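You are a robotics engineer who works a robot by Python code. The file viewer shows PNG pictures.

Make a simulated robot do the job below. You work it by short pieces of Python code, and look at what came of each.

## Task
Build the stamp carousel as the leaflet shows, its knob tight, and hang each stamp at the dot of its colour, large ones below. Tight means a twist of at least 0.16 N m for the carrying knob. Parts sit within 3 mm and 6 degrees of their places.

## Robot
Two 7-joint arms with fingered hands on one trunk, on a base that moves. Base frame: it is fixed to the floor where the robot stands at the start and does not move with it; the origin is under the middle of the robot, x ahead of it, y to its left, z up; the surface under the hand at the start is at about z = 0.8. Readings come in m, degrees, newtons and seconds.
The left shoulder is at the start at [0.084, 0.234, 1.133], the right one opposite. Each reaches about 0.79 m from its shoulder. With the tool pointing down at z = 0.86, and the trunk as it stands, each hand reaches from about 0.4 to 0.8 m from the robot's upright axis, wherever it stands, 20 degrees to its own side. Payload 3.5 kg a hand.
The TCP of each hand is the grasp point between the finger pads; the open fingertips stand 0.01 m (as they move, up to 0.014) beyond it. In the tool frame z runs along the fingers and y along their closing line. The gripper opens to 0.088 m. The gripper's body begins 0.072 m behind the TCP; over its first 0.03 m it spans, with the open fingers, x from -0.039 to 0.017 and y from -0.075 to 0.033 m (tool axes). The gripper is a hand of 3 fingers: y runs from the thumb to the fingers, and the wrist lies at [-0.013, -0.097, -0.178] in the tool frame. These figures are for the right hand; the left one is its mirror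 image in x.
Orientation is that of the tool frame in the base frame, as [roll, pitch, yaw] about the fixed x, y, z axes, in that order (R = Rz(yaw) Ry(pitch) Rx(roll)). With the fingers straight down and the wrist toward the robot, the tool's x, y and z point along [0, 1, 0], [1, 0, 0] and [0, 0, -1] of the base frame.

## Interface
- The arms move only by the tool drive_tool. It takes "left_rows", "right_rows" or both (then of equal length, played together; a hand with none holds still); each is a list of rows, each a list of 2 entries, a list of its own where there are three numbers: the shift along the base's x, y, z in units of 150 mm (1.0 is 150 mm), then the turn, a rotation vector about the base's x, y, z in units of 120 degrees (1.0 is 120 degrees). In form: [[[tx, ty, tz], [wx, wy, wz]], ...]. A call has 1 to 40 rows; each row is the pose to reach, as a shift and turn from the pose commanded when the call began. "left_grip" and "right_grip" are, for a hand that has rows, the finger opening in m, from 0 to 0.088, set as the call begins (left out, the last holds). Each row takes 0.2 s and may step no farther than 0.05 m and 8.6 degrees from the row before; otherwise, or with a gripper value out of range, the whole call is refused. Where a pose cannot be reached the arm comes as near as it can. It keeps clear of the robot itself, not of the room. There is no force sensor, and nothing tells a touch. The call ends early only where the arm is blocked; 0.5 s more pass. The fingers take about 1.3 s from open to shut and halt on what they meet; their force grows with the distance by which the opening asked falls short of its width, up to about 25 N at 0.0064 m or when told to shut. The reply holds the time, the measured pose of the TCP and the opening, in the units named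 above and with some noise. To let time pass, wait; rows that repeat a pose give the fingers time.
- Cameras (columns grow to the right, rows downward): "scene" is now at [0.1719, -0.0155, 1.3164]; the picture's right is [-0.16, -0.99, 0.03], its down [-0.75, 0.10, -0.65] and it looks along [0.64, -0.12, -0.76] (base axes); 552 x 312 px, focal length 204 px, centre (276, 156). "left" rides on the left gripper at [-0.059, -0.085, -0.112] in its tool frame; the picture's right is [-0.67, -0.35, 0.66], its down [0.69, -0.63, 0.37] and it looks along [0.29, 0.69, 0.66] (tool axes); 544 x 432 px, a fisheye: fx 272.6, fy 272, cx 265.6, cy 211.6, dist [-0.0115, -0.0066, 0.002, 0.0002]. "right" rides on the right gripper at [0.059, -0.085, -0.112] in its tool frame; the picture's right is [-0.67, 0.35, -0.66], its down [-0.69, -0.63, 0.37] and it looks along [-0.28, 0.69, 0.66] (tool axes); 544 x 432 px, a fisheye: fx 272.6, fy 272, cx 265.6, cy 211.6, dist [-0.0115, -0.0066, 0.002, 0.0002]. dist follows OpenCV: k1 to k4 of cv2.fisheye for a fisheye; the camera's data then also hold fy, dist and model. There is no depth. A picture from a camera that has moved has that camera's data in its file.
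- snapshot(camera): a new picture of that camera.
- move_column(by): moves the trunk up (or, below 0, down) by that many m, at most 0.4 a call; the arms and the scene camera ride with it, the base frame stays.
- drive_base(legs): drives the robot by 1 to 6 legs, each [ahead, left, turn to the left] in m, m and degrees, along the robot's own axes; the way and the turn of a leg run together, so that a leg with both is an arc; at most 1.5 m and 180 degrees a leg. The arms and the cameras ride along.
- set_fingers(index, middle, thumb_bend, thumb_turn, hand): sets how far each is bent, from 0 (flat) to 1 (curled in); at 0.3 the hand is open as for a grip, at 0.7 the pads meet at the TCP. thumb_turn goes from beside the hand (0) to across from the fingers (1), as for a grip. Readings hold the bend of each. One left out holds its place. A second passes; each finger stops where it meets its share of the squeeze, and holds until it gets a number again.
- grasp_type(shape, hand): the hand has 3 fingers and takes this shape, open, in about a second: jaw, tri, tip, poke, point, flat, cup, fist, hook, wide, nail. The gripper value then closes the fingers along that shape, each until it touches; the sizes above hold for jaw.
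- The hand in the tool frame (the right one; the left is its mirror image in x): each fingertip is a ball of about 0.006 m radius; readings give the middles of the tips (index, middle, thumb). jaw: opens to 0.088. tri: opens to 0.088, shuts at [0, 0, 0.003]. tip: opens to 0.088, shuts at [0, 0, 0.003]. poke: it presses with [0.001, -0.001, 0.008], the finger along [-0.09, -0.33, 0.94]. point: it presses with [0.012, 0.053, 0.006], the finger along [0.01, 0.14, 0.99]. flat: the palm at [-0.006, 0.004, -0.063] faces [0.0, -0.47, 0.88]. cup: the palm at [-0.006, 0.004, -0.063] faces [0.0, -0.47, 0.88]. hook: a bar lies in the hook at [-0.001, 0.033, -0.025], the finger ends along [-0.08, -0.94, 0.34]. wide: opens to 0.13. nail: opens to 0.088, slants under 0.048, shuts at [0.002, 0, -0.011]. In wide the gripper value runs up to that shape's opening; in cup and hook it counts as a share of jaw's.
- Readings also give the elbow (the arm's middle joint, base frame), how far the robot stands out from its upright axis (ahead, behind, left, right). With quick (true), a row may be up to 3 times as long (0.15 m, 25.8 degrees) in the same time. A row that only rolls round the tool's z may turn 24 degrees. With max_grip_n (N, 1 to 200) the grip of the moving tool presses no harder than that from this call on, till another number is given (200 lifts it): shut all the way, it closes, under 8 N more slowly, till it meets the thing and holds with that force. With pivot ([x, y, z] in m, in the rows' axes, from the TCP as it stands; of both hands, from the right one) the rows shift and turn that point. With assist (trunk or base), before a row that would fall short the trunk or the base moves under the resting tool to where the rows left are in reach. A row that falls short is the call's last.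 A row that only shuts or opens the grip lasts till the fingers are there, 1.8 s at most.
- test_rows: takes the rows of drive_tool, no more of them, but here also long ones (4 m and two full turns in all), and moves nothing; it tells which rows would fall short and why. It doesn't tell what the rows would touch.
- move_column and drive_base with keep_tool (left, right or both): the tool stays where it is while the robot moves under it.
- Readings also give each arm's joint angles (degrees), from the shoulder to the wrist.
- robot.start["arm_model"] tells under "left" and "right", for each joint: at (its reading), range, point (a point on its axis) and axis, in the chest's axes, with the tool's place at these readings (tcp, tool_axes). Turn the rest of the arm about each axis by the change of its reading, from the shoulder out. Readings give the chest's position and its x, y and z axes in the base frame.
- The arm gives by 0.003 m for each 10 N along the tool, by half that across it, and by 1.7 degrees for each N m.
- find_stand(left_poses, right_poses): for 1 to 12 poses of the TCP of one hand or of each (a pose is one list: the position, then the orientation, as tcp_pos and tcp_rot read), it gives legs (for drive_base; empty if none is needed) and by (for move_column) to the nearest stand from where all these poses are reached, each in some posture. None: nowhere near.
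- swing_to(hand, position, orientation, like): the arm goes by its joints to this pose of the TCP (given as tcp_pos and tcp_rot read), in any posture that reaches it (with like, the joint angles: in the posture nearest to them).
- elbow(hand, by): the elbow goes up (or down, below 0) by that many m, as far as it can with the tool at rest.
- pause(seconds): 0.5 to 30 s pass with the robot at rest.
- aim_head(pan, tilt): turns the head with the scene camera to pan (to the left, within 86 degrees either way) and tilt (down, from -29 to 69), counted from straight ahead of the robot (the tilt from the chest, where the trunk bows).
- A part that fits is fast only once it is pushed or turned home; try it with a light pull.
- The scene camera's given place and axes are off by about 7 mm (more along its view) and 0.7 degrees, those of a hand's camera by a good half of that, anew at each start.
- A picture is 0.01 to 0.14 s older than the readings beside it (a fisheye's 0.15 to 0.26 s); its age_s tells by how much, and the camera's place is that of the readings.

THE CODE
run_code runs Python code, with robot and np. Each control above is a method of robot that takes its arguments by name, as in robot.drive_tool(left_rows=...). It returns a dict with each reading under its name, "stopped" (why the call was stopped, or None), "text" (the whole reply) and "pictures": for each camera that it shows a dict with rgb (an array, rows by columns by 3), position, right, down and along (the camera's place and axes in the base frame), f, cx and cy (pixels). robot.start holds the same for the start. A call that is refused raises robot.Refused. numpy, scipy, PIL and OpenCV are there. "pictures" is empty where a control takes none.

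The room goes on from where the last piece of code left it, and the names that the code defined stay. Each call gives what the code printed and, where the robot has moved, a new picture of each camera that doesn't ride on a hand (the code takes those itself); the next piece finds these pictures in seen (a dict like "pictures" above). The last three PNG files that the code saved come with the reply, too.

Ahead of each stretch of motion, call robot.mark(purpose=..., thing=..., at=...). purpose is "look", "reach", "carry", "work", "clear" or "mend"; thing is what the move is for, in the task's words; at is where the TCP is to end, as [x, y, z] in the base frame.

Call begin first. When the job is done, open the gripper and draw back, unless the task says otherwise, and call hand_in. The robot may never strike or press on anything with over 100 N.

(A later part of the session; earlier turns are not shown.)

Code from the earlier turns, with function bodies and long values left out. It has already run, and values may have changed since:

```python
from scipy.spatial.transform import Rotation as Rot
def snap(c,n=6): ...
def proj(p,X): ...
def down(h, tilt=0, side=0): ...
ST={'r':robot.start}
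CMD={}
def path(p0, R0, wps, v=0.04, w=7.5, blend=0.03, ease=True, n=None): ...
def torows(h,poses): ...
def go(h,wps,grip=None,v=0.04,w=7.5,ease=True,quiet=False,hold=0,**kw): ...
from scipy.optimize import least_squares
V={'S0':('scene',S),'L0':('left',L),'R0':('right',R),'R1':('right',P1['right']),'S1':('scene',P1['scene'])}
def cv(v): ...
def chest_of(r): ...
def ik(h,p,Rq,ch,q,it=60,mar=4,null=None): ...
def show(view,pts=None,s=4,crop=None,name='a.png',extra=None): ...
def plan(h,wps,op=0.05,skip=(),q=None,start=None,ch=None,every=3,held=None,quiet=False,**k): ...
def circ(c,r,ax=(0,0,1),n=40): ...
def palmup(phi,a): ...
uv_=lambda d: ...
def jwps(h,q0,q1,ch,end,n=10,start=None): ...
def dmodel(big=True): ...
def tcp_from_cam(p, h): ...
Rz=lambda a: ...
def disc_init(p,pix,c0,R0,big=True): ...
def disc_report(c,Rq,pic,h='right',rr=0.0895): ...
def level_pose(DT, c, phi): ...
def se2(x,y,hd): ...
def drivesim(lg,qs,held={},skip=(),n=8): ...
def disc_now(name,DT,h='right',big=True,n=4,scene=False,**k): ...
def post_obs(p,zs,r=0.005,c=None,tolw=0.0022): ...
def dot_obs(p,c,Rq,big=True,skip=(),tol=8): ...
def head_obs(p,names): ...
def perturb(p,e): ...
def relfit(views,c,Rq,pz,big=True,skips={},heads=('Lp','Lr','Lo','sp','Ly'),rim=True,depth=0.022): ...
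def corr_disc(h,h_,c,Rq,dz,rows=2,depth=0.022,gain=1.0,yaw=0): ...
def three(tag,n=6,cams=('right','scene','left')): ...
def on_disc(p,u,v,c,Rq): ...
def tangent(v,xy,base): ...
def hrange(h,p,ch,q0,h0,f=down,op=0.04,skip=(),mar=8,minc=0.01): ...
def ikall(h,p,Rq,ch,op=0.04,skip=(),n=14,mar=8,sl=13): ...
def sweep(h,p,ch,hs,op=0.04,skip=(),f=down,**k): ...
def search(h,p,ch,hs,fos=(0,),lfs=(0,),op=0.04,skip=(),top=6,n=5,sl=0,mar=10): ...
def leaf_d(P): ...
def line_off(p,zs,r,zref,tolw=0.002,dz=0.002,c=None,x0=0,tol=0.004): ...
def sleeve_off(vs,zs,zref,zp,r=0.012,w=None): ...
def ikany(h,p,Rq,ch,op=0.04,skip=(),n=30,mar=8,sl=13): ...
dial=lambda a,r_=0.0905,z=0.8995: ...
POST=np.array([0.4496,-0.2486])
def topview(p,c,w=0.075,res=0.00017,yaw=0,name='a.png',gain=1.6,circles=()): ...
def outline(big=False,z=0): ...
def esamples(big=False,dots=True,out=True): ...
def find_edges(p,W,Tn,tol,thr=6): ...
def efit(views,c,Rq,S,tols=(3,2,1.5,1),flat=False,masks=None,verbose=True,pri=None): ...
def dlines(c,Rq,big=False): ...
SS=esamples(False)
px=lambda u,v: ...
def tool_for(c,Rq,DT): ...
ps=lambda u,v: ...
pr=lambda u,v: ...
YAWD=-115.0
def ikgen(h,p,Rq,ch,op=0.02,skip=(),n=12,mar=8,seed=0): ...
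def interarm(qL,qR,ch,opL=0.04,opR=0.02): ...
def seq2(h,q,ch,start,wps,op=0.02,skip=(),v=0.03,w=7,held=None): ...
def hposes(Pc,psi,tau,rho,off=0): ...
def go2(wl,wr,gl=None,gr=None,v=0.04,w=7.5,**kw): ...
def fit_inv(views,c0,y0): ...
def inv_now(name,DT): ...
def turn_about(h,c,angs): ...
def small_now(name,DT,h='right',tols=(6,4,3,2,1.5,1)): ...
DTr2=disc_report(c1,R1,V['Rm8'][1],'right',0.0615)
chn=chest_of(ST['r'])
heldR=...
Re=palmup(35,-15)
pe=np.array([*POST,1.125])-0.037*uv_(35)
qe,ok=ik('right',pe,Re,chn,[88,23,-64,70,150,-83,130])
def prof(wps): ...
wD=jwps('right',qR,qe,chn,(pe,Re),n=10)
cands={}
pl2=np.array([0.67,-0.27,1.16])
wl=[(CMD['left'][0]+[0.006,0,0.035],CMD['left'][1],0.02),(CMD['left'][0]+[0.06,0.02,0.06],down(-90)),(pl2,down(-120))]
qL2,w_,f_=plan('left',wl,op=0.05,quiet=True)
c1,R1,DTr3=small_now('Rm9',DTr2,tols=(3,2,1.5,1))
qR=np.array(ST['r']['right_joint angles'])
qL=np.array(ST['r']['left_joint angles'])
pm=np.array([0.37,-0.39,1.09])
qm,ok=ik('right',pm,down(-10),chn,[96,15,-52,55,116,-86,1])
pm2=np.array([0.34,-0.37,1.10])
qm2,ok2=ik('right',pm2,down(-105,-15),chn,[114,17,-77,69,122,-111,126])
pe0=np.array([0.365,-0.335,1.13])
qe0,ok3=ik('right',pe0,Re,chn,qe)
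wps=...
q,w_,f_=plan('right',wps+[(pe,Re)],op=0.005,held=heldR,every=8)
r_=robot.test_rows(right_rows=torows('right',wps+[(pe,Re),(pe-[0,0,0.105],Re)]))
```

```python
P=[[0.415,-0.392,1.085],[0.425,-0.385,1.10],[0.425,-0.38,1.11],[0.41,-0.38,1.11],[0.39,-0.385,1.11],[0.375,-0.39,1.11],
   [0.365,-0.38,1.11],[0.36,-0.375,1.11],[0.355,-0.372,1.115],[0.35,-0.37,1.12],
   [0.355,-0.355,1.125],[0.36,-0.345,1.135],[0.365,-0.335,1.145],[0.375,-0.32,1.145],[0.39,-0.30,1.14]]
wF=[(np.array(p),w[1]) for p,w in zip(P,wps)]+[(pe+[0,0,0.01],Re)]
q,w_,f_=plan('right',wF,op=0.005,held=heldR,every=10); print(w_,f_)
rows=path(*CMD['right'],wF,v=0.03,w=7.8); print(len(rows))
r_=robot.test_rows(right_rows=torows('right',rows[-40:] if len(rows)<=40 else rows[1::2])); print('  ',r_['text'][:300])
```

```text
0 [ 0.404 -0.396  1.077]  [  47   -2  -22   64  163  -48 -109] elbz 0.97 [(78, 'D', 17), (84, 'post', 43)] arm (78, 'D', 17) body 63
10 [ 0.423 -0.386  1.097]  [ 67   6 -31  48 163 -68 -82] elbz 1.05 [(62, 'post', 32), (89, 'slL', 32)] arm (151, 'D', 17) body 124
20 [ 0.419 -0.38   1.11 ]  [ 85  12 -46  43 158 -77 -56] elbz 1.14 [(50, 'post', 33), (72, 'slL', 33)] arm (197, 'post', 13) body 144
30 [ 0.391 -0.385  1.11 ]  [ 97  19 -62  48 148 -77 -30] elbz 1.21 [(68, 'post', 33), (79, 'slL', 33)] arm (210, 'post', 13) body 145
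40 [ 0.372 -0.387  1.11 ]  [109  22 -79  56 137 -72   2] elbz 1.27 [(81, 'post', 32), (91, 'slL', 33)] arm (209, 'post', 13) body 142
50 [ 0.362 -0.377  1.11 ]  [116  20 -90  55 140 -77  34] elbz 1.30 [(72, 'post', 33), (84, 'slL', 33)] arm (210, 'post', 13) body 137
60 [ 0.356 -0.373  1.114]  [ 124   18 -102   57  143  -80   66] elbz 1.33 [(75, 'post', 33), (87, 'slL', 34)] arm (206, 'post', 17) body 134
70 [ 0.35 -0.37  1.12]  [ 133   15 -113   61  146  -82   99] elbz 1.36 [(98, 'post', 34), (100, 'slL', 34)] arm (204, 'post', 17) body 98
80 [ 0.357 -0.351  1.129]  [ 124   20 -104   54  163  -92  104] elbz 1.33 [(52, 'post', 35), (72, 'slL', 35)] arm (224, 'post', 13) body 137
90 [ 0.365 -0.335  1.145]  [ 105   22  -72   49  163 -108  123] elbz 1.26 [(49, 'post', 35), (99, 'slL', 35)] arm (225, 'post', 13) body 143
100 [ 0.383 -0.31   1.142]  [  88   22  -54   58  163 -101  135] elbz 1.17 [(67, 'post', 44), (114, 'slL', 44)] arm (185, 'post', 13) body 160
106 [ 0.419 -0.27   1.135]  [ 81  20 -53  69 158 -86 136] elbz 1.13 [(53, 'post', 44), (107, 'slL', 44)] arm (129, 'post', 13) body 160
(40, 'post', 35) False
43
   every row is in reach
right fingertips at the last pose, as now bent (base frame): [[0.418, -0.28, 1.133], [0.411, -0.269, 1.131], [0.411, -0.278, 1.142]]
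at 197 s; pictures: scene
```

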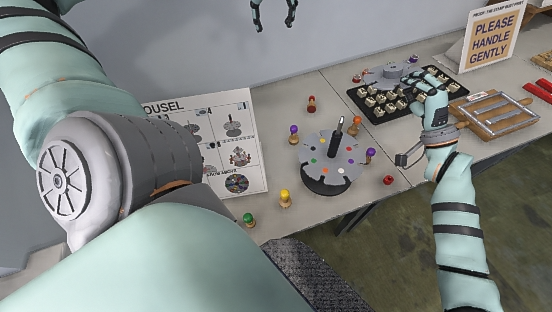

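```python
robot.mark(purpose='carry',thing='small disc',at=[float(x) for x in pe-[0,0,0.11]])
r=go('right',wF[:6],v=0.03,w=7.8); print(r['right_fingertips'])
def small_find(name,DT,h='right',angs=(0,)):
    V[name]=(h,snap(h,5)); p_=cv(name); t_,Rh=tcp_from_cam(V[name][1],h); best=None
    X=np.array([s[0] for s in SS]); Tn=np.array([s[1] for s in SS])
    for a in angs:
      for b in (0,-5,5):
        dR=Rot.from_euler('xz',[a,b],degrees=True); piv=np.array([0,-0.002,0.002])
        c1,R1=efit([p_],t_+Rh.apply(piv+dR.apply(DT[0]-piv)),Rh*dR*DT[1],SS,tols=(5,3,2,1),verbose=False)
        n=len(find_edges(p_,c1+R1.apply(X),R1.apply(Tn),0.75))
        if best is None or n>best[0]: best=(n,c1,R1,a,b)
    print(best[0],best[3:]); c1,R1=efit([p_],best[1],best[2],SS,tols=(1.5,1)); D=disc_report(c1,R1,V[name][1],h,0.0615)
    u,v=proj(p_,c1); show(p_,dlines(c1,R1),4,(int(u-100),int(v-110),int(u+130),int(v+80)),'c.png')
    return c1,R1,D
c1,R1,DTr4=small_find('Rm10',DTr3,angs=(0,-6,-12,-18,-24))
```

```text
right t 200.6 [0.373, -0.3902, 1.1089] [179.9, 0.1, 80.1] open 0.0003 J [99.7, 19.9, -60.6, 57.7, 123.8, -80.5, -0.3] elb [0.0533, -0.2108, 1.2289]
  err mm [-2.  -0.2 -1.1] deg 0.17
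[[0.0049, 0.0029, 0.0036], [-0.0111, 0.0019, 0.0017], [0.001, -0.0067, 0.0015]]
272 (-6, 5)
efit [ 0.3633 -0.3891  1.0723] normal [-71.1  16.3] yaw 59.0 n 279 inl 199 med 0.28
in tool: centre [-0.0008 -0.01    0.0375] normal [ 0.115  -0.9797 -0.164 ] level at a=9.5 roll 6.6 lowest rim 1.0110 hub 1.0500
at 201 s; pictures: scene, c.png
```

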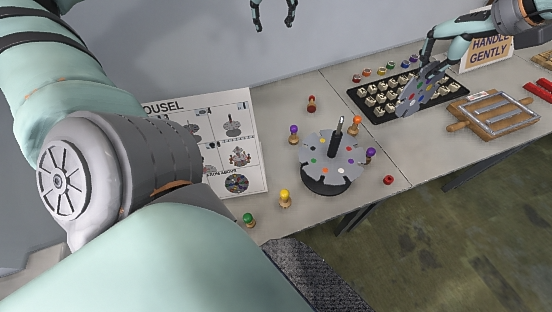

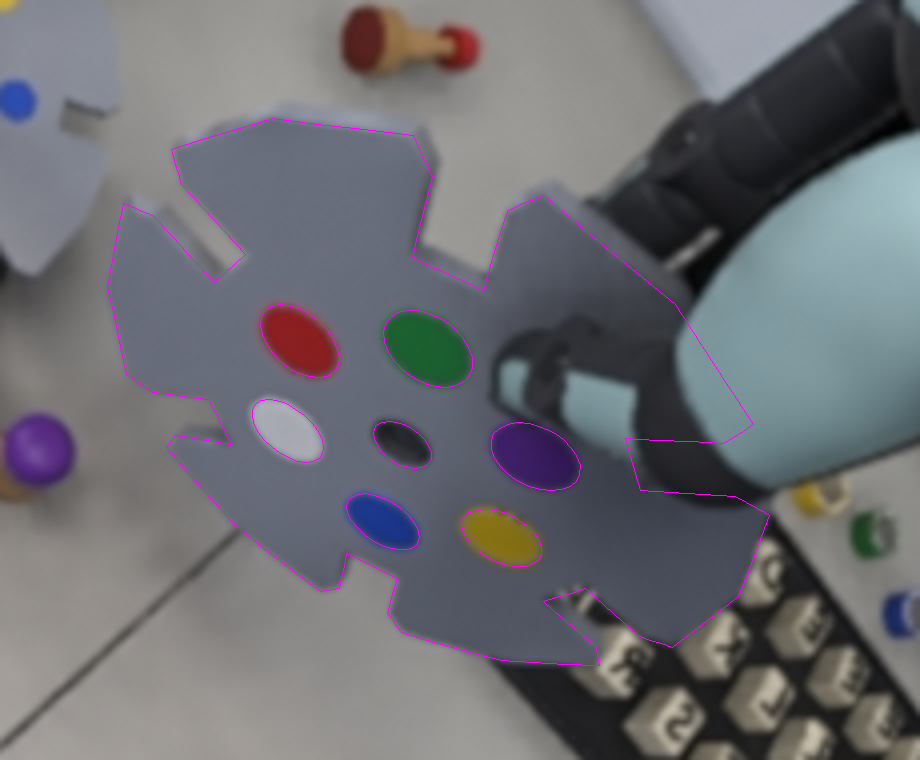

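```python
r=go('right',wF[6:],v=0.03,w=7.8); print(r['right_fingertips'])
c1,R1,DTr5=small_find('Rm11',DTr4,angs=(-12,-18,-24,-30))
R_,S_,L_=three('m11',5)
pl=dlines(c1,R1); pl['tip']=np.array([*POST,1.0465])
u,v=proj(S_,np.array([*POST,1.06])); show(S_,pl,7,(int(u-60),int(v-60),int(u+70),int(v+60)),'b.png'); show(L_,pl,2,None,'a.png')
```

```text
right t 206.8 [0.4185, -0.2704, 1.1354] [-75.3, 0.2, -55.0] open 0.0003 J [77.6, 17.0, -45.3, 70.1, 151.3, -91.4, 142.6] elb [0.0297, -0.2017, 1.112]
  err mm [-0.8 -0.6  0.4] deg 0.36
[[0.0049, 0.0017, 0.0029], [-0.012, 0.0027, 0.0034], [-0.002, -0.0084, 0.0024]]
282 (-12, -5)
efit [ 0.4476 -0.2488  1.146 ] normal [-9.2 -4.9] yaw -113.7 n 282 inl 220 med 0.25
in tool: centre [-0.0024 -0.0016  0.0384] normal [-0.0243 -0.9967  0.077 ] level at a=-4.4 roll -1.4 lowest rim 1.1309 hub 1.1209
at 207 s; pictures: scene, c.png, b.png, a.png
```

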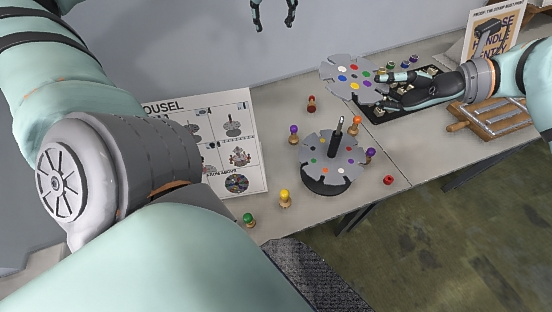

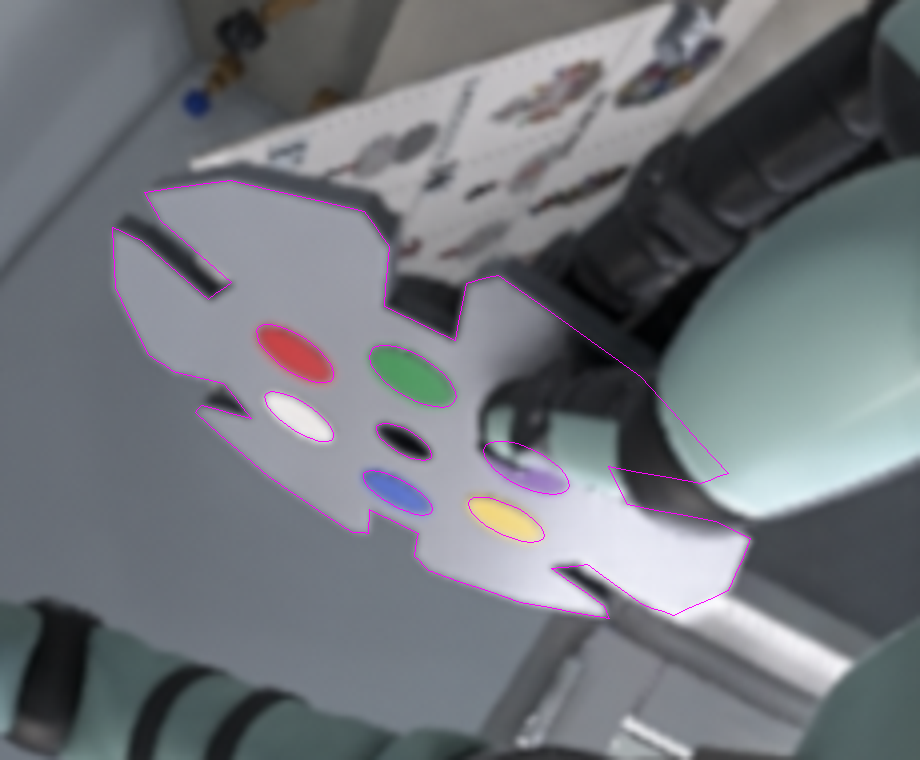

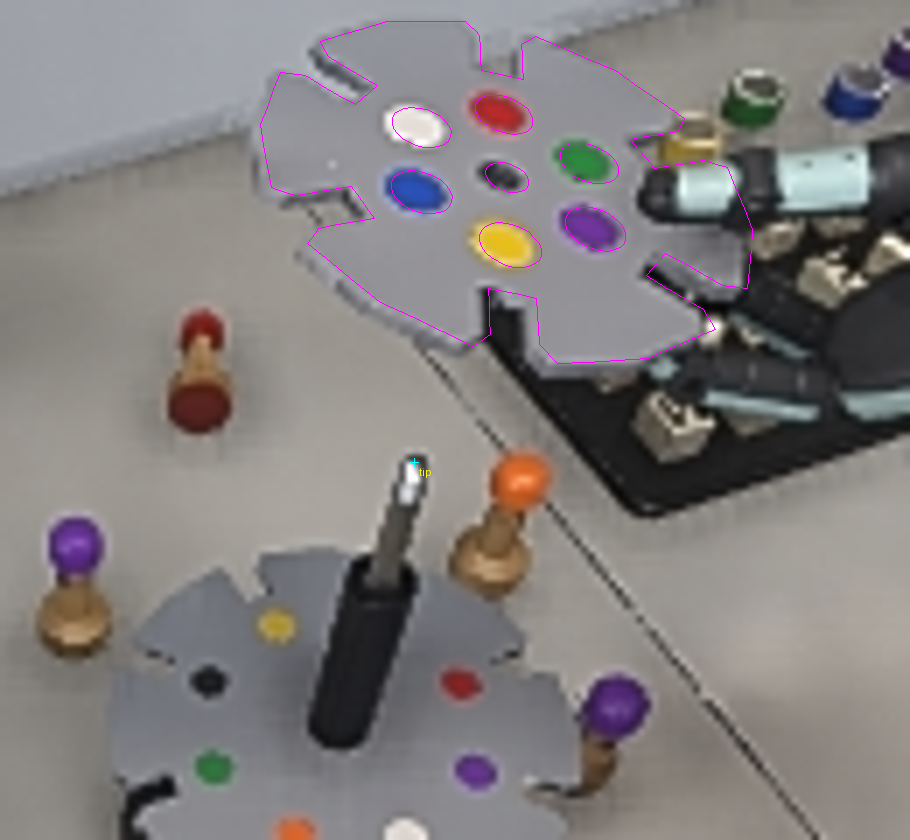

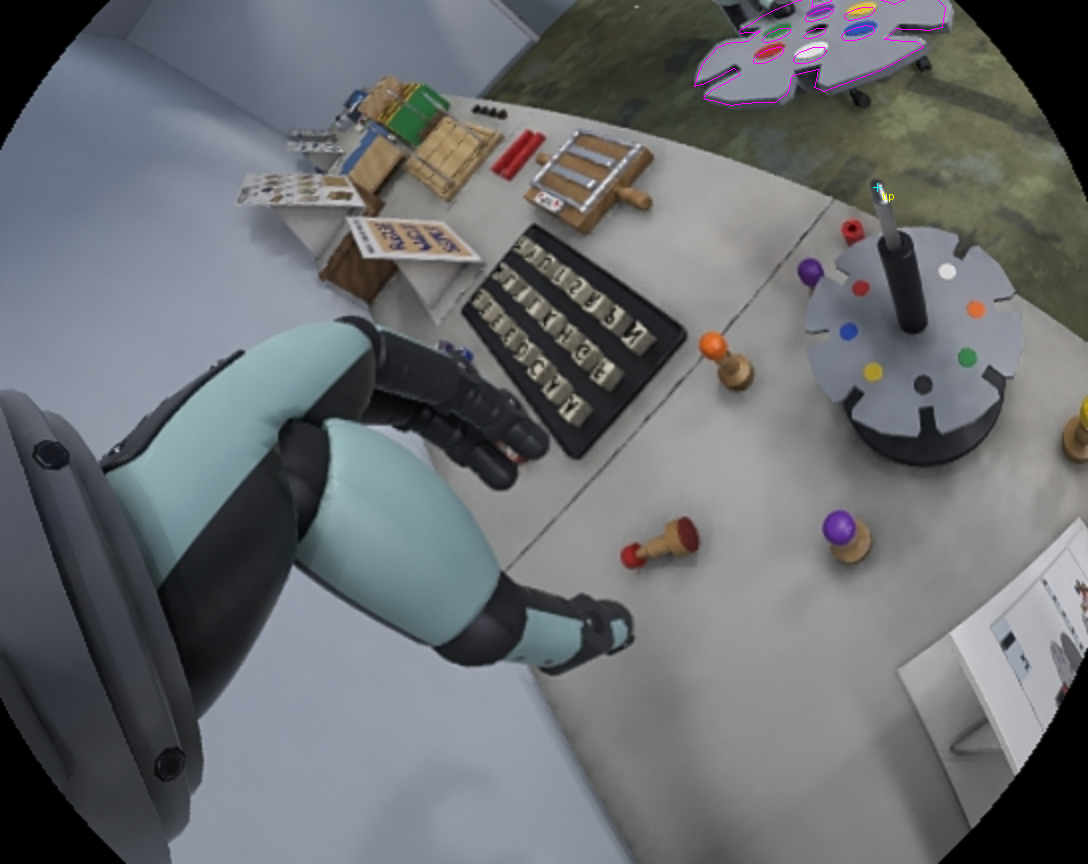

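```python
pT,RT=tool_for([*POST,1.078],Rz(YAWD),DTr5)
r=go('right',[(pT,RT,0.02)],w=4,hold=1)
def cyl_edges(p,xy,r_,zs,tol=2.5):
    d=np.array(xy)-p['position'][:2]; D=np.linalg.norm(d); a=np.degrees(np.arctan2(d[1],d[0])); b=90+np.degrees(np.arcsin(r_/D))
    O=np.array([r_*uv_(a+s*b)+[0,0,z] for s in (1,-1) for z in zs]); W=O+[*xy,0]
    E=find_edges(p,W,np.tile([0,0,1.],(len(W),1)),tol)
    return (O[[e[0] for e in E]],np.array([e[1] for e in E]),np.array([e[2] for e in E])) if E else None
def relpost(views,c,Rq,S,xy,cyls,wv=None,tols=(2.5,1.5,1)):
    X=np.array([s[0] for s in S]); Tn=np.array([s[1] for s in S]); c=np.array(c,float); xy=np.array(xy,float); n=len(views); sh=np.zeros((n,3))
    for tol in tols:
        data=[]
        for k,p0 in enumerate(views):
            p=dict(p0); p['position']=p0['position']+sh[k]
            E=find_edges(p,c+Rq.apply(X),Rq.apply(Tn),tol)
            de=(np.array([e[0] for e in E]),np.array([e[1] for e in E]),np.array([e[2] for e in E]))
            ce=[cyl_edges(p,xy,r_,zs,tol) for r_,zs in cyls[k]]; data.append((p,de,[x for x in ce if x]))
        def f(x):
            R2=Rot.from_rotvec(x[3:6])*Rq; o=[]
            for k,(p,(I,U,Nn),ce) in enumerate(data):
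                s_=x[8+3*k:11+3*k]
                o.append(((proj(p,c+x[:3]-s_+R2.apply(X[I]))-U)*Nn).sum(1)/0.3)
                for O,U2,N2 in ce: o.append(((proj(p,O+[*(xy+x[6:8]),0]-s_)-U2)*N2).sum(1)/0.3)
                o+= [(sh[k]+s_)/0.003]*4
            return np.concatenate(o)
        s=least_squares(f,np.zeros(8+3*n),loss='cauchy',x_scale=[.001]*3+[.01]*3+[.001]*(2+3*n)); c=c+s.x[:3]; Rq=Rot.from_rotvec(s.x[3:6])*Rq; xy=xy+s.x[6:8]; sh+=s.x[8:].reshape(n,3)
    nz=Rq.apply([0,0,1]); e1=Rq.apply([1,0,0]); hb=c-0.022*nz
    print('post',np.round(xy,4),'top z %.4f'%c[2],'hub off mm',np.round((hb[:2]-xy)*1000,1),'top off',np.round((c[:2]-xy)*1000,1),'normal',np.round(np.degrees(np.arcsin(nz[:2])),1),'yaw %.1f'%np.degrees(np.arctan2(e1[1],e1[0])),'shifts',np.round(sh*1000,1).tolist(),'ncyl',[sum(len(x[0]) for x in d[2]) for d in data])
    vs=[]
    for k,p0 in enumerate(views): p=dict(p0); p['position']=p0['position']+sh[k]; vs.append(p)
    return c,Rq,xy,vs
c1,R1,DTr6=small_now('Rn0',DTr5,tols=(4,3,2,1.5,1))
R_,S_,L_=three('n0',8)
cy=[(0.005,np.linspace(1.0,1.027,10)),(0.012,np.linspace(0.925,0.985,14))]
c1,R1,xyP,vs=relpost([R_,S_,L_],c1,R1,SS,POST,[cy,cy,cy])
def showpost(vs,c,Rq,xy,extra={}):
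    pl=dlines(c,Rq); pl['hub']=circ(c-Rq.apply([0,0,0.022]),0.019,Rq.apply([0,0,1.]),33)
    for z,r_ in ((1.0465,0.004),(0.993,0.012),(0.905,0.012)): pl['c%f'%z]=circ(np.array([*xy,z]),r_,np.array([0,0,1.]),25)
    for p,nm,w in zip(vs,('c.png','b.png','a.png'),(130,60,85)):
        u,v=proj(p,np.array([*xy,1.02])); show(p,pl,450/w,(int(u-w),int(v-w),int(u+w),int(v+w)),nm)
showpost(vs,c1,R1,xyP)
```

```text
right t 208.3 [0.4192, -0.272, 1.0734] [-85.7, 1.5, -55.8] open 0.0003 J [77.4, 17.4, -51.2, 70.2, 144.3, -91.1, 143.2] elb [0.0244, -0.2009, 1.1117]
  err mm [-0.1 -0.1  0. ] deg 0.16
efit [ 0.4391 -0.2591  1.0829] normal [2.2 1.7] yaw -114.2 n 103 inl 53 med 0.50
in tool: centre [ 0.0003 -0.0075  0.0259] normal [-0.0308 -0.9917  0.1247] level at a=-7.2 roll -1.8 lowest rim 1.0760 hub 1.0600
post [ 0.4499 -0.2508] top z 1.0805 hub off mm [-11.8 -12.2] top off [-10.9 -11.7] normal [2.3 1.3] yaw -113.0 shifts [[-0.7, -5.9, -1.4], [-0.3, 1.4, -0.3], [8.8, 0.1, 4.3]] ncyl [46, 38, 36]
at 208 s; pictures: scene, c.png, b.png, a.png
```

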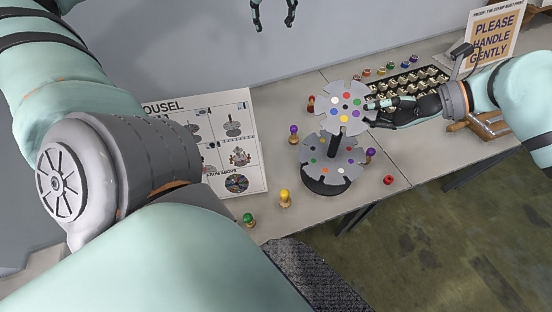

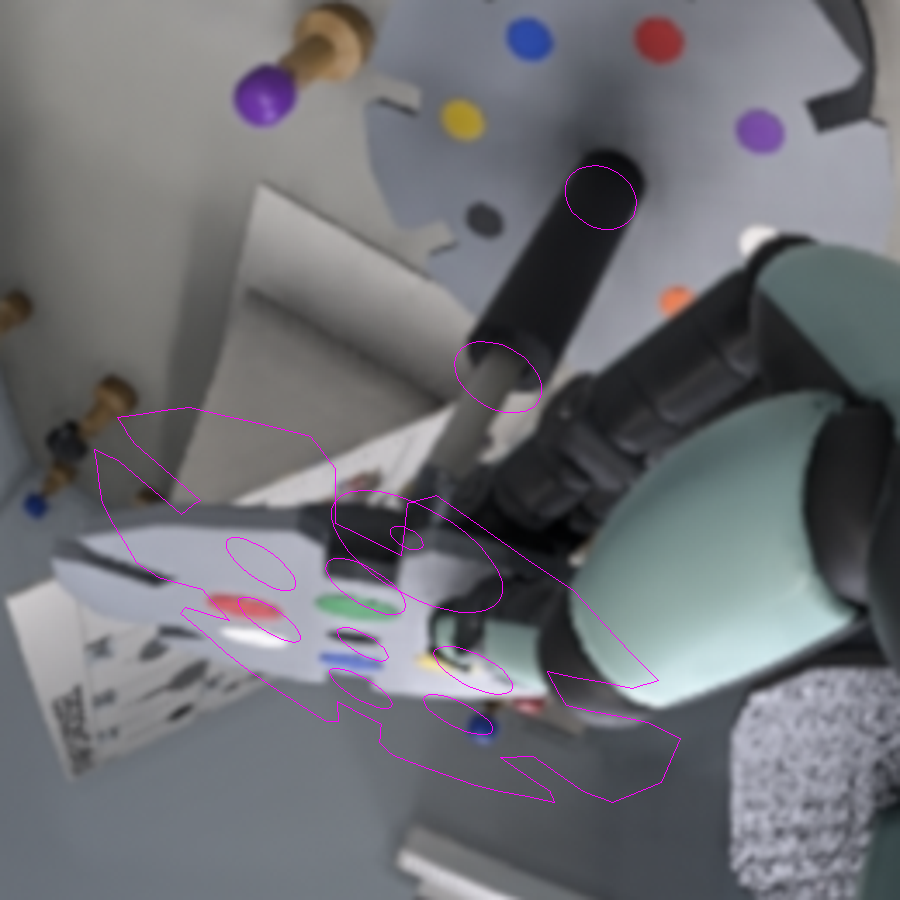

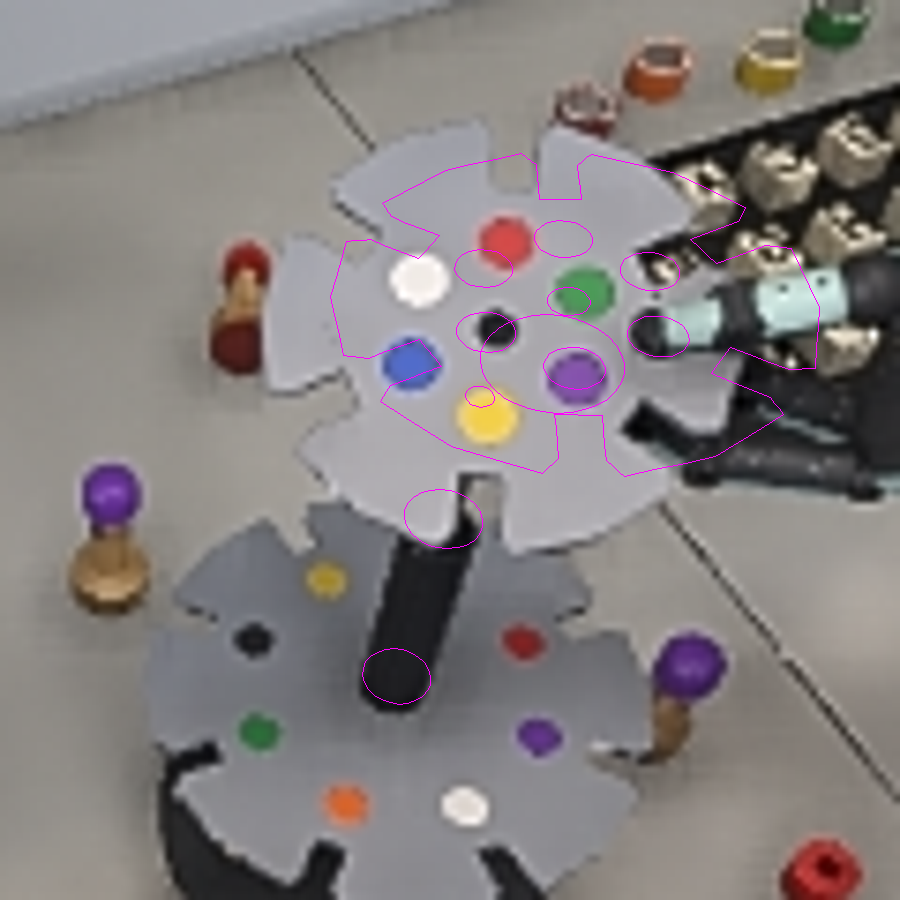

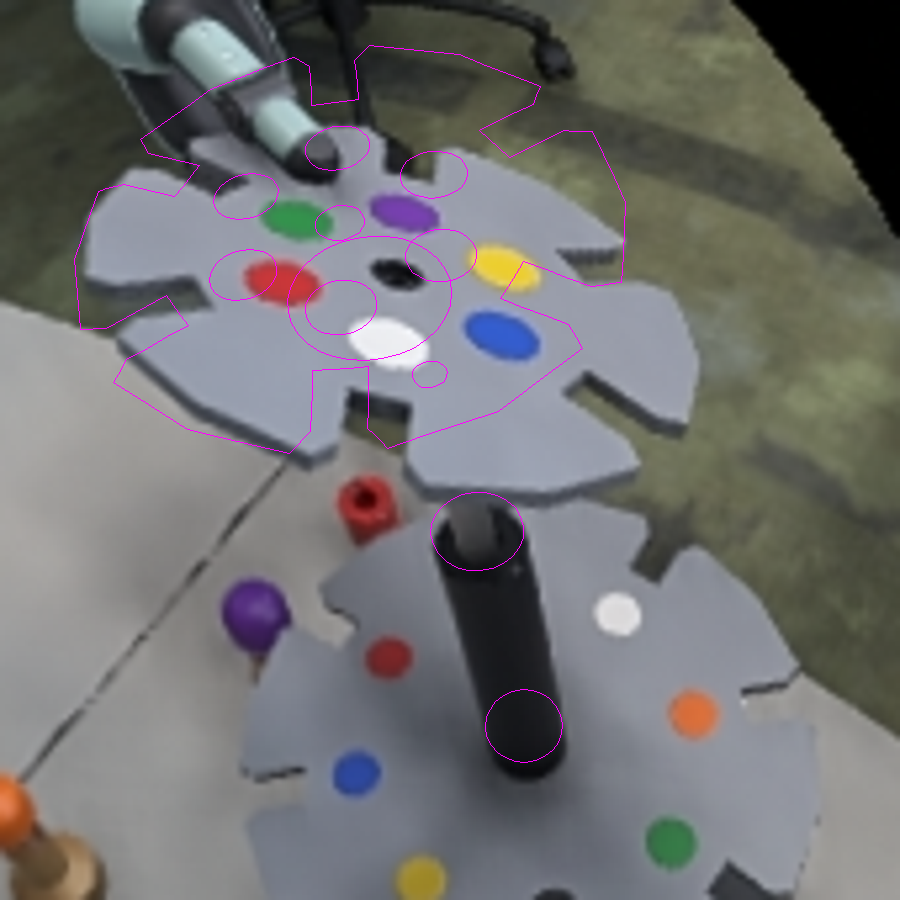

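```python
def croppx(p,xy,w):
    u,v=proj(p,np.array([*xy,1.02])); o=np.array([int(u-w),int(v-w)]); return lambda x: o+np.array(x)*w/450-.5
fS=croppx(vs[1],xyP,60); fL=croppx(vs[2],xyP,85); fR=croppx(vs[0],xyP,130)
obs=[(S_,n,fS(x)) for n,x in dict(dr=(506,243),dw=(420,279),db=(411,363),dy=(487,416),dp=(577,377),dg=(585,293),dc=(496,329)).items()]
obs+=[(L_,n,fL(x)) for n,x in dict(dr=(283,283),dw=(389,342),db=(502,335),dy=(505,267),dp=(405,213),dg=(298,220),dc=(397,274)).items()]
obs+=[(R_,n,fR(x)) for n,x in dict(dr=(245,607),dw=(255,637),db=(351,661),dg=(357,605),dc=(354,637)).items()]
M=dmodel(False)
s=least_squares(lambda x:np.concatenate([proj(p,x[:3]+(Rot.from_rotvec(x[3:])*Rz(YAWD)).apply(M[n]))-u for p,n,u in obs]),np.r_[POST,1.07,0,0,0],x_scale=[.001]*3+[.01]*3); print(np.round(s.fun,1))
c1,R1=s.x[:3],Rot.from_rotvec(s.x[3:])*Rz(YAWD)
c1,R1,xyP,vs=relpost([R_,S_,L_],c1,R1,SS,POST,[cy,cy,cy]); showpost(vs,c1,R1,xyP)
c2,R2=efit([R_],c1,R1,SS); DTr6=disc_report(c2,R2,V['Rn0'][1],'right',0.0615); print(ST['r']['right_fingertips'])
print(DTr6[1].inv().apply(np.array(ST['r']['right_fingertips'])-DTr6[0])@Rz(-30).as_matrix())
```

```text
[ 0.9  0.1  0.8 -0.1  0.5  0.1  0.6  0.1  0.5  0.7  0.8  0.2  0.8  0.1  0.3  0.7  0.   0.6  0.   0.2 -0.4  0.4 -0.2  0.6  0.   0.8  0.1  0.4 -0.2  0.1 -0.3
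 -0.1  0.   0.6  0.1  0.8 -0.1  0.5]
post [ 0.4493 -0.2493] top z 1.0777 hub off mm [ 4.4 -6.1] top off [-0.4  1. ] normal [-12.4  18.9] yaw -118.6 shifts [[2.2, 1.4, 0.1], [-0.1, 0.1, 1.9], [-2.0, -1.6, -2.6]] ncyl [45, 38, 39]
efit [ 0.4468 -0.2494  1.0775] normal [-12.4  18.8] yaw -118.5 n 258 inl 211 med 0.21
in tool: centre [-0.0033 -0.0011  0.0373] normal [-0.4121 -0.9082  0.0729] level at a=-4.6 roll -24.3 lowest rim 1.0500 hub 1.0498
[[0.0045, -0.0004, 0.0024], [-0.0072, 0.0062, 0.0044], [-0.0038, -0.0065, 0.0011]]
[[ 0.0346  0.0062 -0.0064]
 [ 0.0323 -0.0072 -0.0074]
 [ 0.0365  0.0011  0.0025]]
at 208 s; pictures: c.png, b.png, a.png
```

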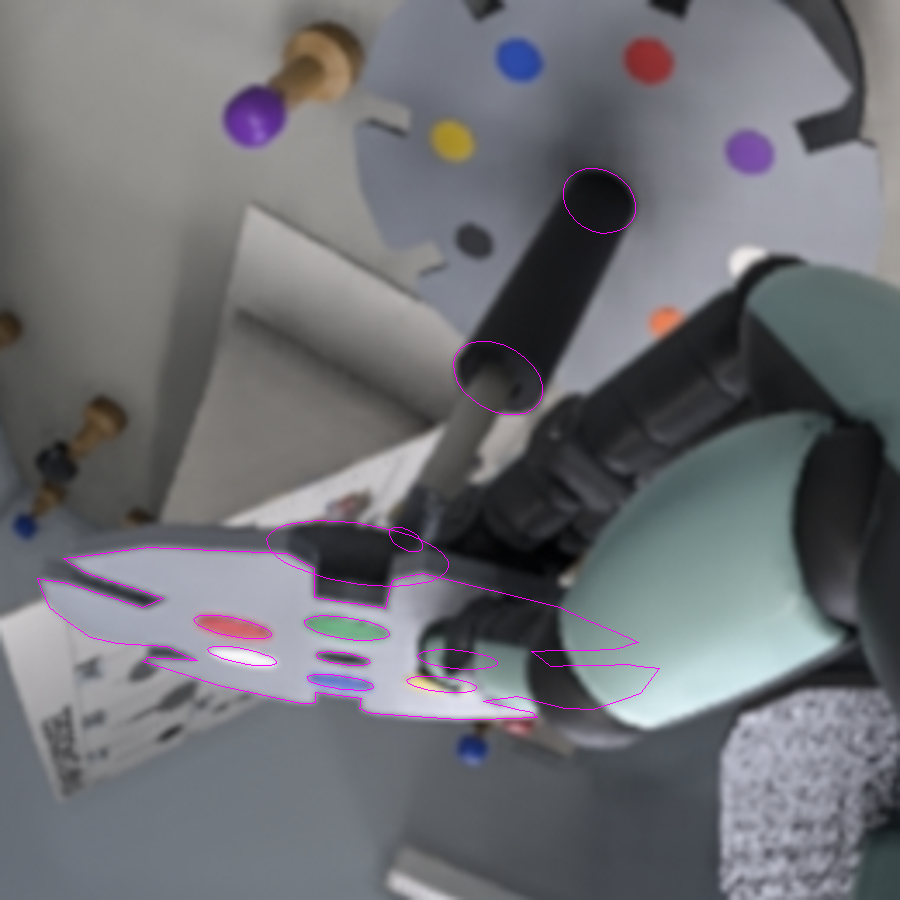

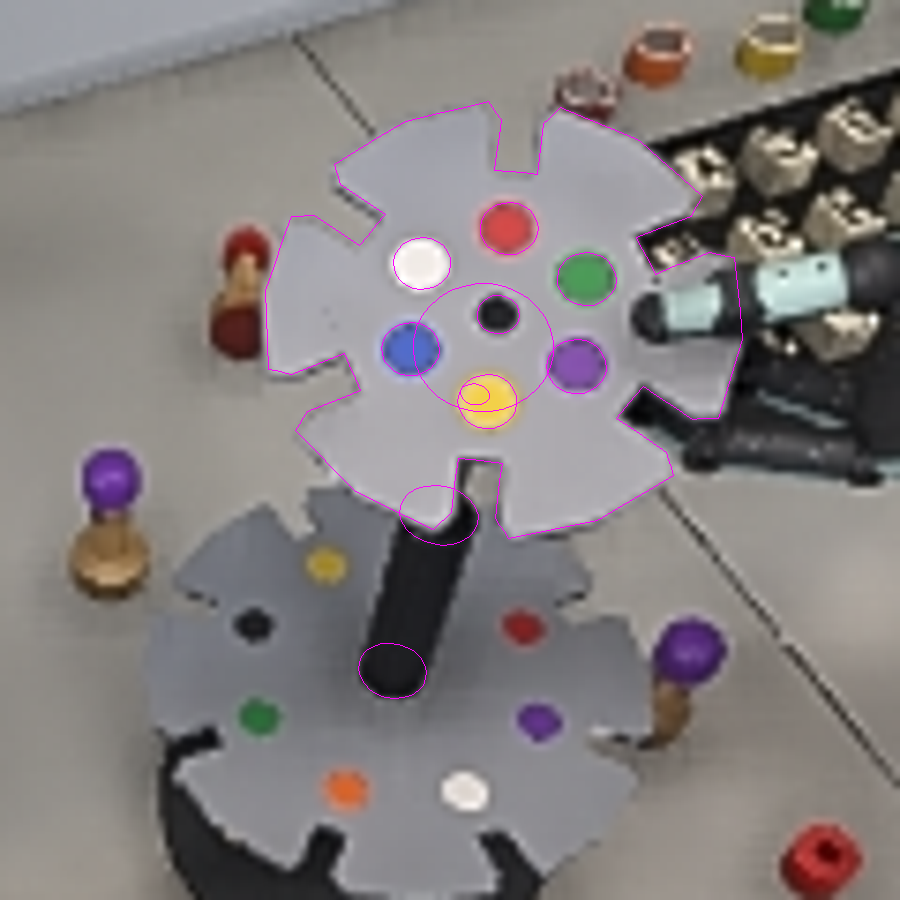

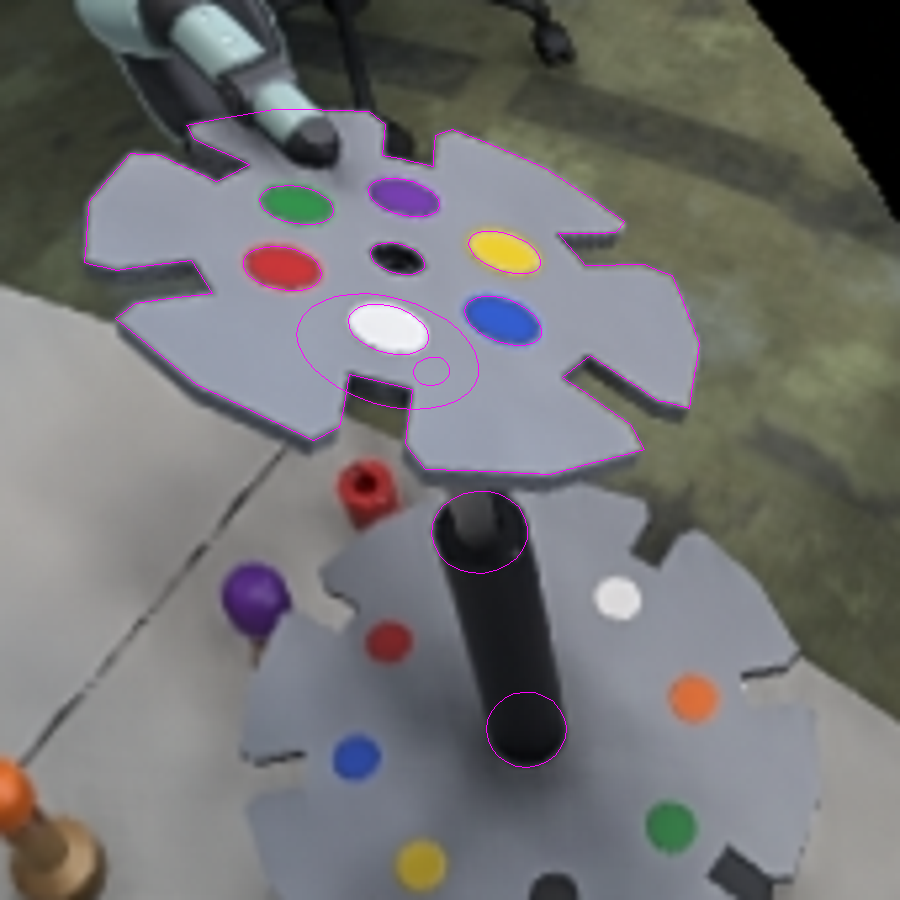

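```python
print(ST['r']['right_bend'])
def move_rel(h,c,Rq,c_new,R_new):
    dR=R_new*Rq.inv(); p,Rh=CMD[h]; return np.array(c_new)+dR.apply(p-c),dR*Rh
cT=np.array([*xyP,1.0755]); pT,RT=move_rel('right',c1,R1,cT,Rz(YAWD))
s_=seq2('right',np.array(ST['r']['right_joint angles']),chn,CMD['right'],[(pT,RT),(pT-[0,0,0.062],RT)],skip=('post','slL')); print(s_)
r_=robot.test_rows(right_rows=torows('right',[(pT,RT),(pT-[0,0,0.03],RT),(pT-[0,0,0.062],RT)])); print(r_['text'][:200])
def track(tag,c,Rq,rolls=(0,-8,8,-16,16,24),sags=(0,-8,8)):
    R_,S_,L_=three(tag,8); X=np.array([s[0] for s in SS]); Tn=np.array([s[1] for s in SS]); best=None
    t_,Rh=tcp_from_cam(V['R'+tag][1],'right'); piv=t_+Rh.apply([0,-0.002,0.002])
    for a in sags:
        for b in rolls:
            dR=Rh*Rot.from_euler('xz',[a,b],degrees=True)*Rh.inv()
            c1,R1=efit([S_,L_,R_],piv+dR.apply(c-piv),dR*Rq,SS[::2],tols=(4,2.5,1.5),verbose=False)
            n=sum(len(find_edges(p_,c1+R1.apply(X),R1.apply(Tn),1.0)) for p_ in (R_,S_,L_))
            if best is None or n>best[0]: best=(n,c1,R1,a,b)
            if n>700: break
        if best[0]>700: break
    print('track',best[0],best[3:])
    c1,R1,xy,vs=relpost([R_,S_,L_],best[1],best[2],SS,xyP,[cy,cy,cy]); showpost(vs,c1,R1,xy)
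    print(' in tool normal',np.round(Rh.inv().apply(R1.apply([0,0,1])),3),ST['r']['right_fingertips'])
    return c1,R1,xy
if 'every row' in r_['text']:
    r=go('right',[(pT,RT)],w=7,ease=False)
    c1,R1,xyP=track('n1',cT,Rz(YAWD))
```

```text
[0.71, 0.7, 0.68, 1.0]
{'q': array([  78.8415,    6.7588,  -55.0366,   45.1984,  159.2136, -111.3635,  153.3507]), 'J': [79, 7, -55, 45, 159, -111, 153], 'mar': 1, 'cl': (62, 'D', 6), 'jump': 6, 'body': 132, 'j6': 96}
every row is in reach
right fingertips at the last pose, as now bent (base frame): [[0.423, -0.275, 1.005], [0.416, -0.263, 1.005], [0.418, -0.272, 1.015]]
right t 209.5 [0.419, -0.2723, 1.0697] [-85.8, 24.3, -54.5] open 0.0003 J [84.4, 11.7, -56.1, 52.6, 164.8, -110.0, 160.0] elb [0.0672, -0.2042, 1.1346]
  err mm [-0.2 -0.1 -0.5] deg 0.49
track 726 (0, 8)
post [ 0.4497 -0.2491] top z 1.0752 hub off mm [-1.4  4.7] top off [1.2 0.4] normal [  6.7 -11.3] yaw -112.3 shifts [[1.0, -0.8, -0.2], [-0.3, 2.4, 1.7], [-0.7, -0.8, -1.3]] ncyl [13, 46, 37]
 in tool normal [-0.196 -0.979  0.054] [[0.0051, 0.0008, 0.0025], [-0.0094, 0.0045, 0.0026], [-0.0029, -0.0077, 0.0021]]
at 209 s; pictures: scene, c.png, b.png, a.png
```

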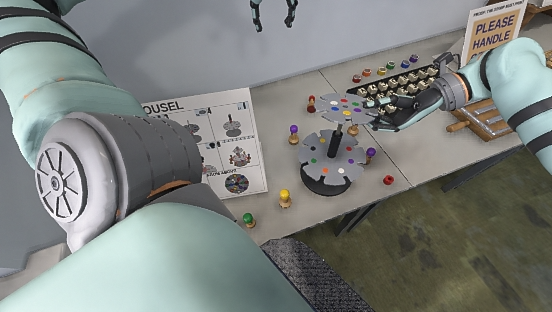

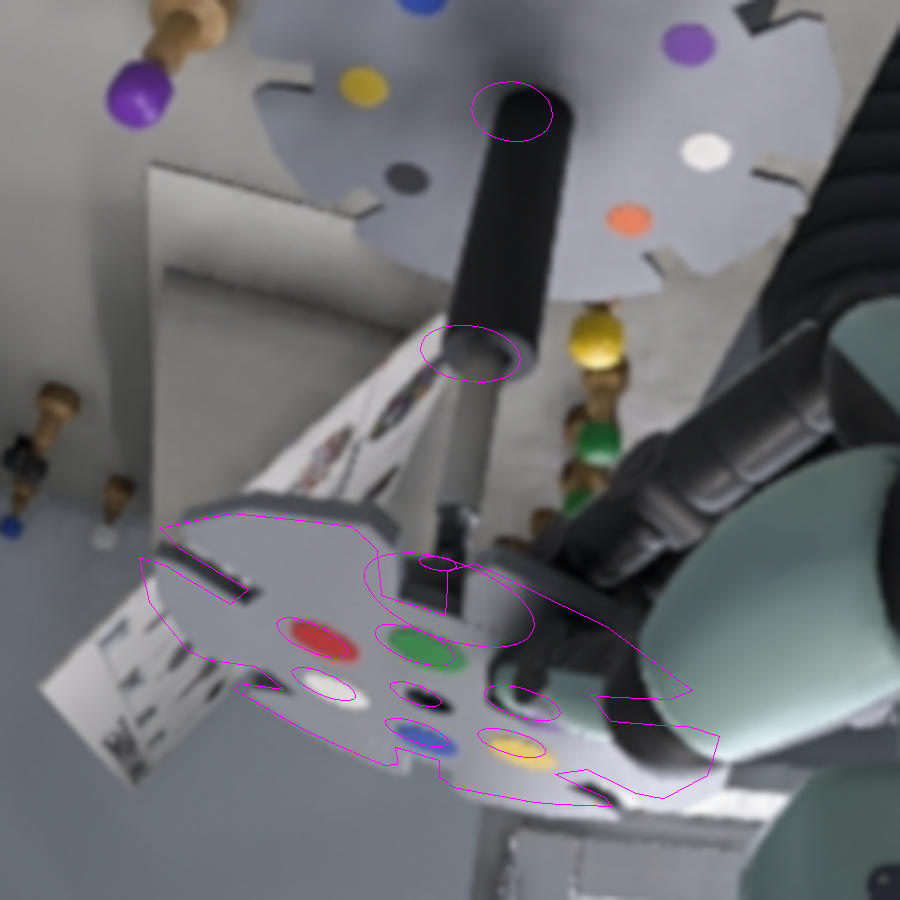

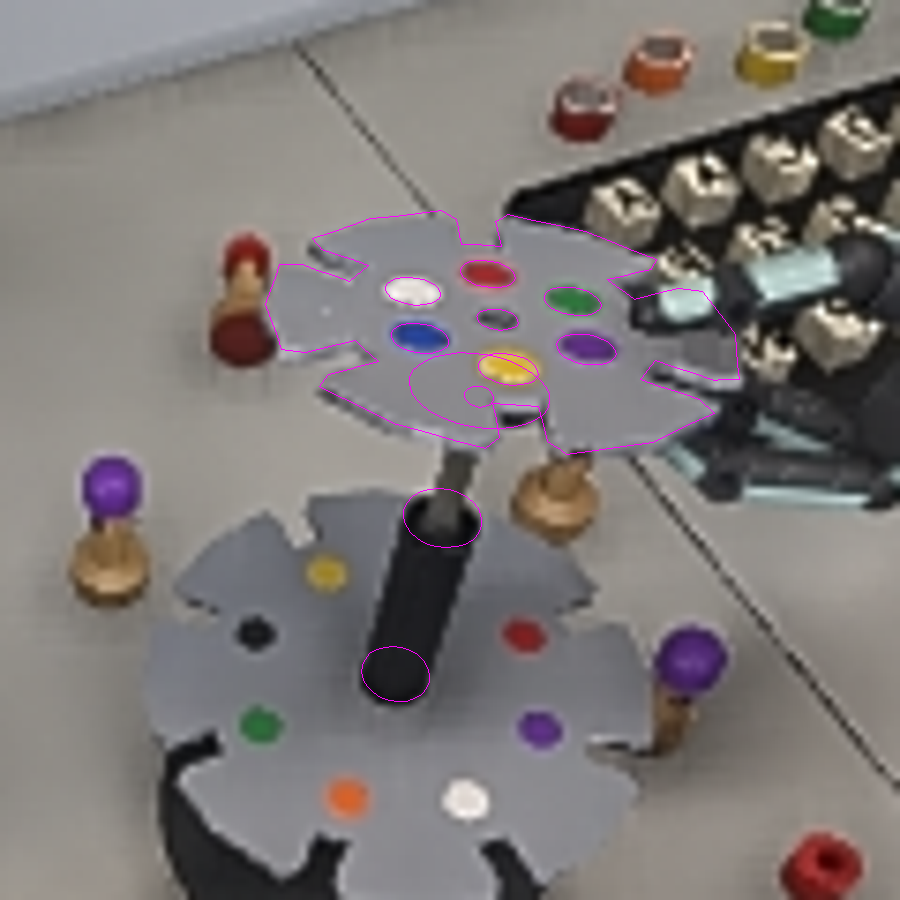

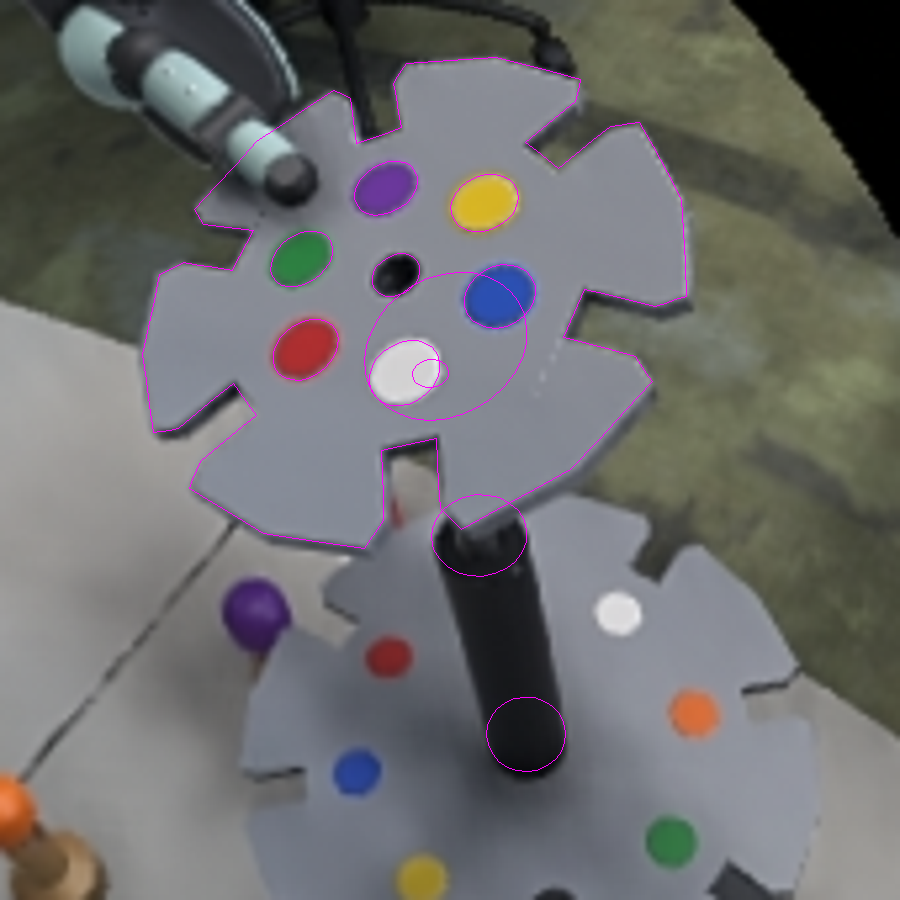

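```python
for i in range(2):
    r=robot.pause(seconds=0.5); ST['r']=r; print(r['t'],r['right_bend'])
    c1,R1,xyP=track('n%d'%(2+i),c1,R1,rolls=(0,-6,6,-12,12,18,-18))
```

```text
210.0 [0.71, 0.7, 0.68, 1.0]
track 851 (0, 0)
post [ 0.4487 -0.2484] top z 1.0768 hub off mm [-3.2  5.2] top off [-0.1  0.3] normal [  8.3 -12.8] yaw -112.4 shifts [[1.1, 2.7, 0.7], [0.5, -1.5, -1.0], [-2.6, -0.3, 0.2]] ncyl [48, 47, 38]
 in tool normal [-0.157 -0.986  0.059] [[0.0051, 0.0008, 0.0025], [-0.0094, 0.0045, 0.0026], [-0.0029, -0.0077, 0.0021]]
210.5 [0.71, 0.7, 0.68, 1.0]
track 859 (0, 0)
post [ 0.4489 -0.2484] top z 1.0770 hub off mm [-3.3  5.2] top off [-0.2  0.2] normal [  8.2 -13.1] yaw -112.4 shifts [[1.1, 1.8, 1.0], [0.5, -0.9, -0.3], [-2.5, -0.5, -0.6]] ncyl [48, 47, 38]
 in tool normal [-0.156 -0.986  0.062] [[0.0051, 0.0008, 0.0025], [-0.0094, 0.0045, 0.0026], [-0.0029, -0.0077, 0.0021]]
at 210 s; pictures: scene, c.png, b.png, a.png
```

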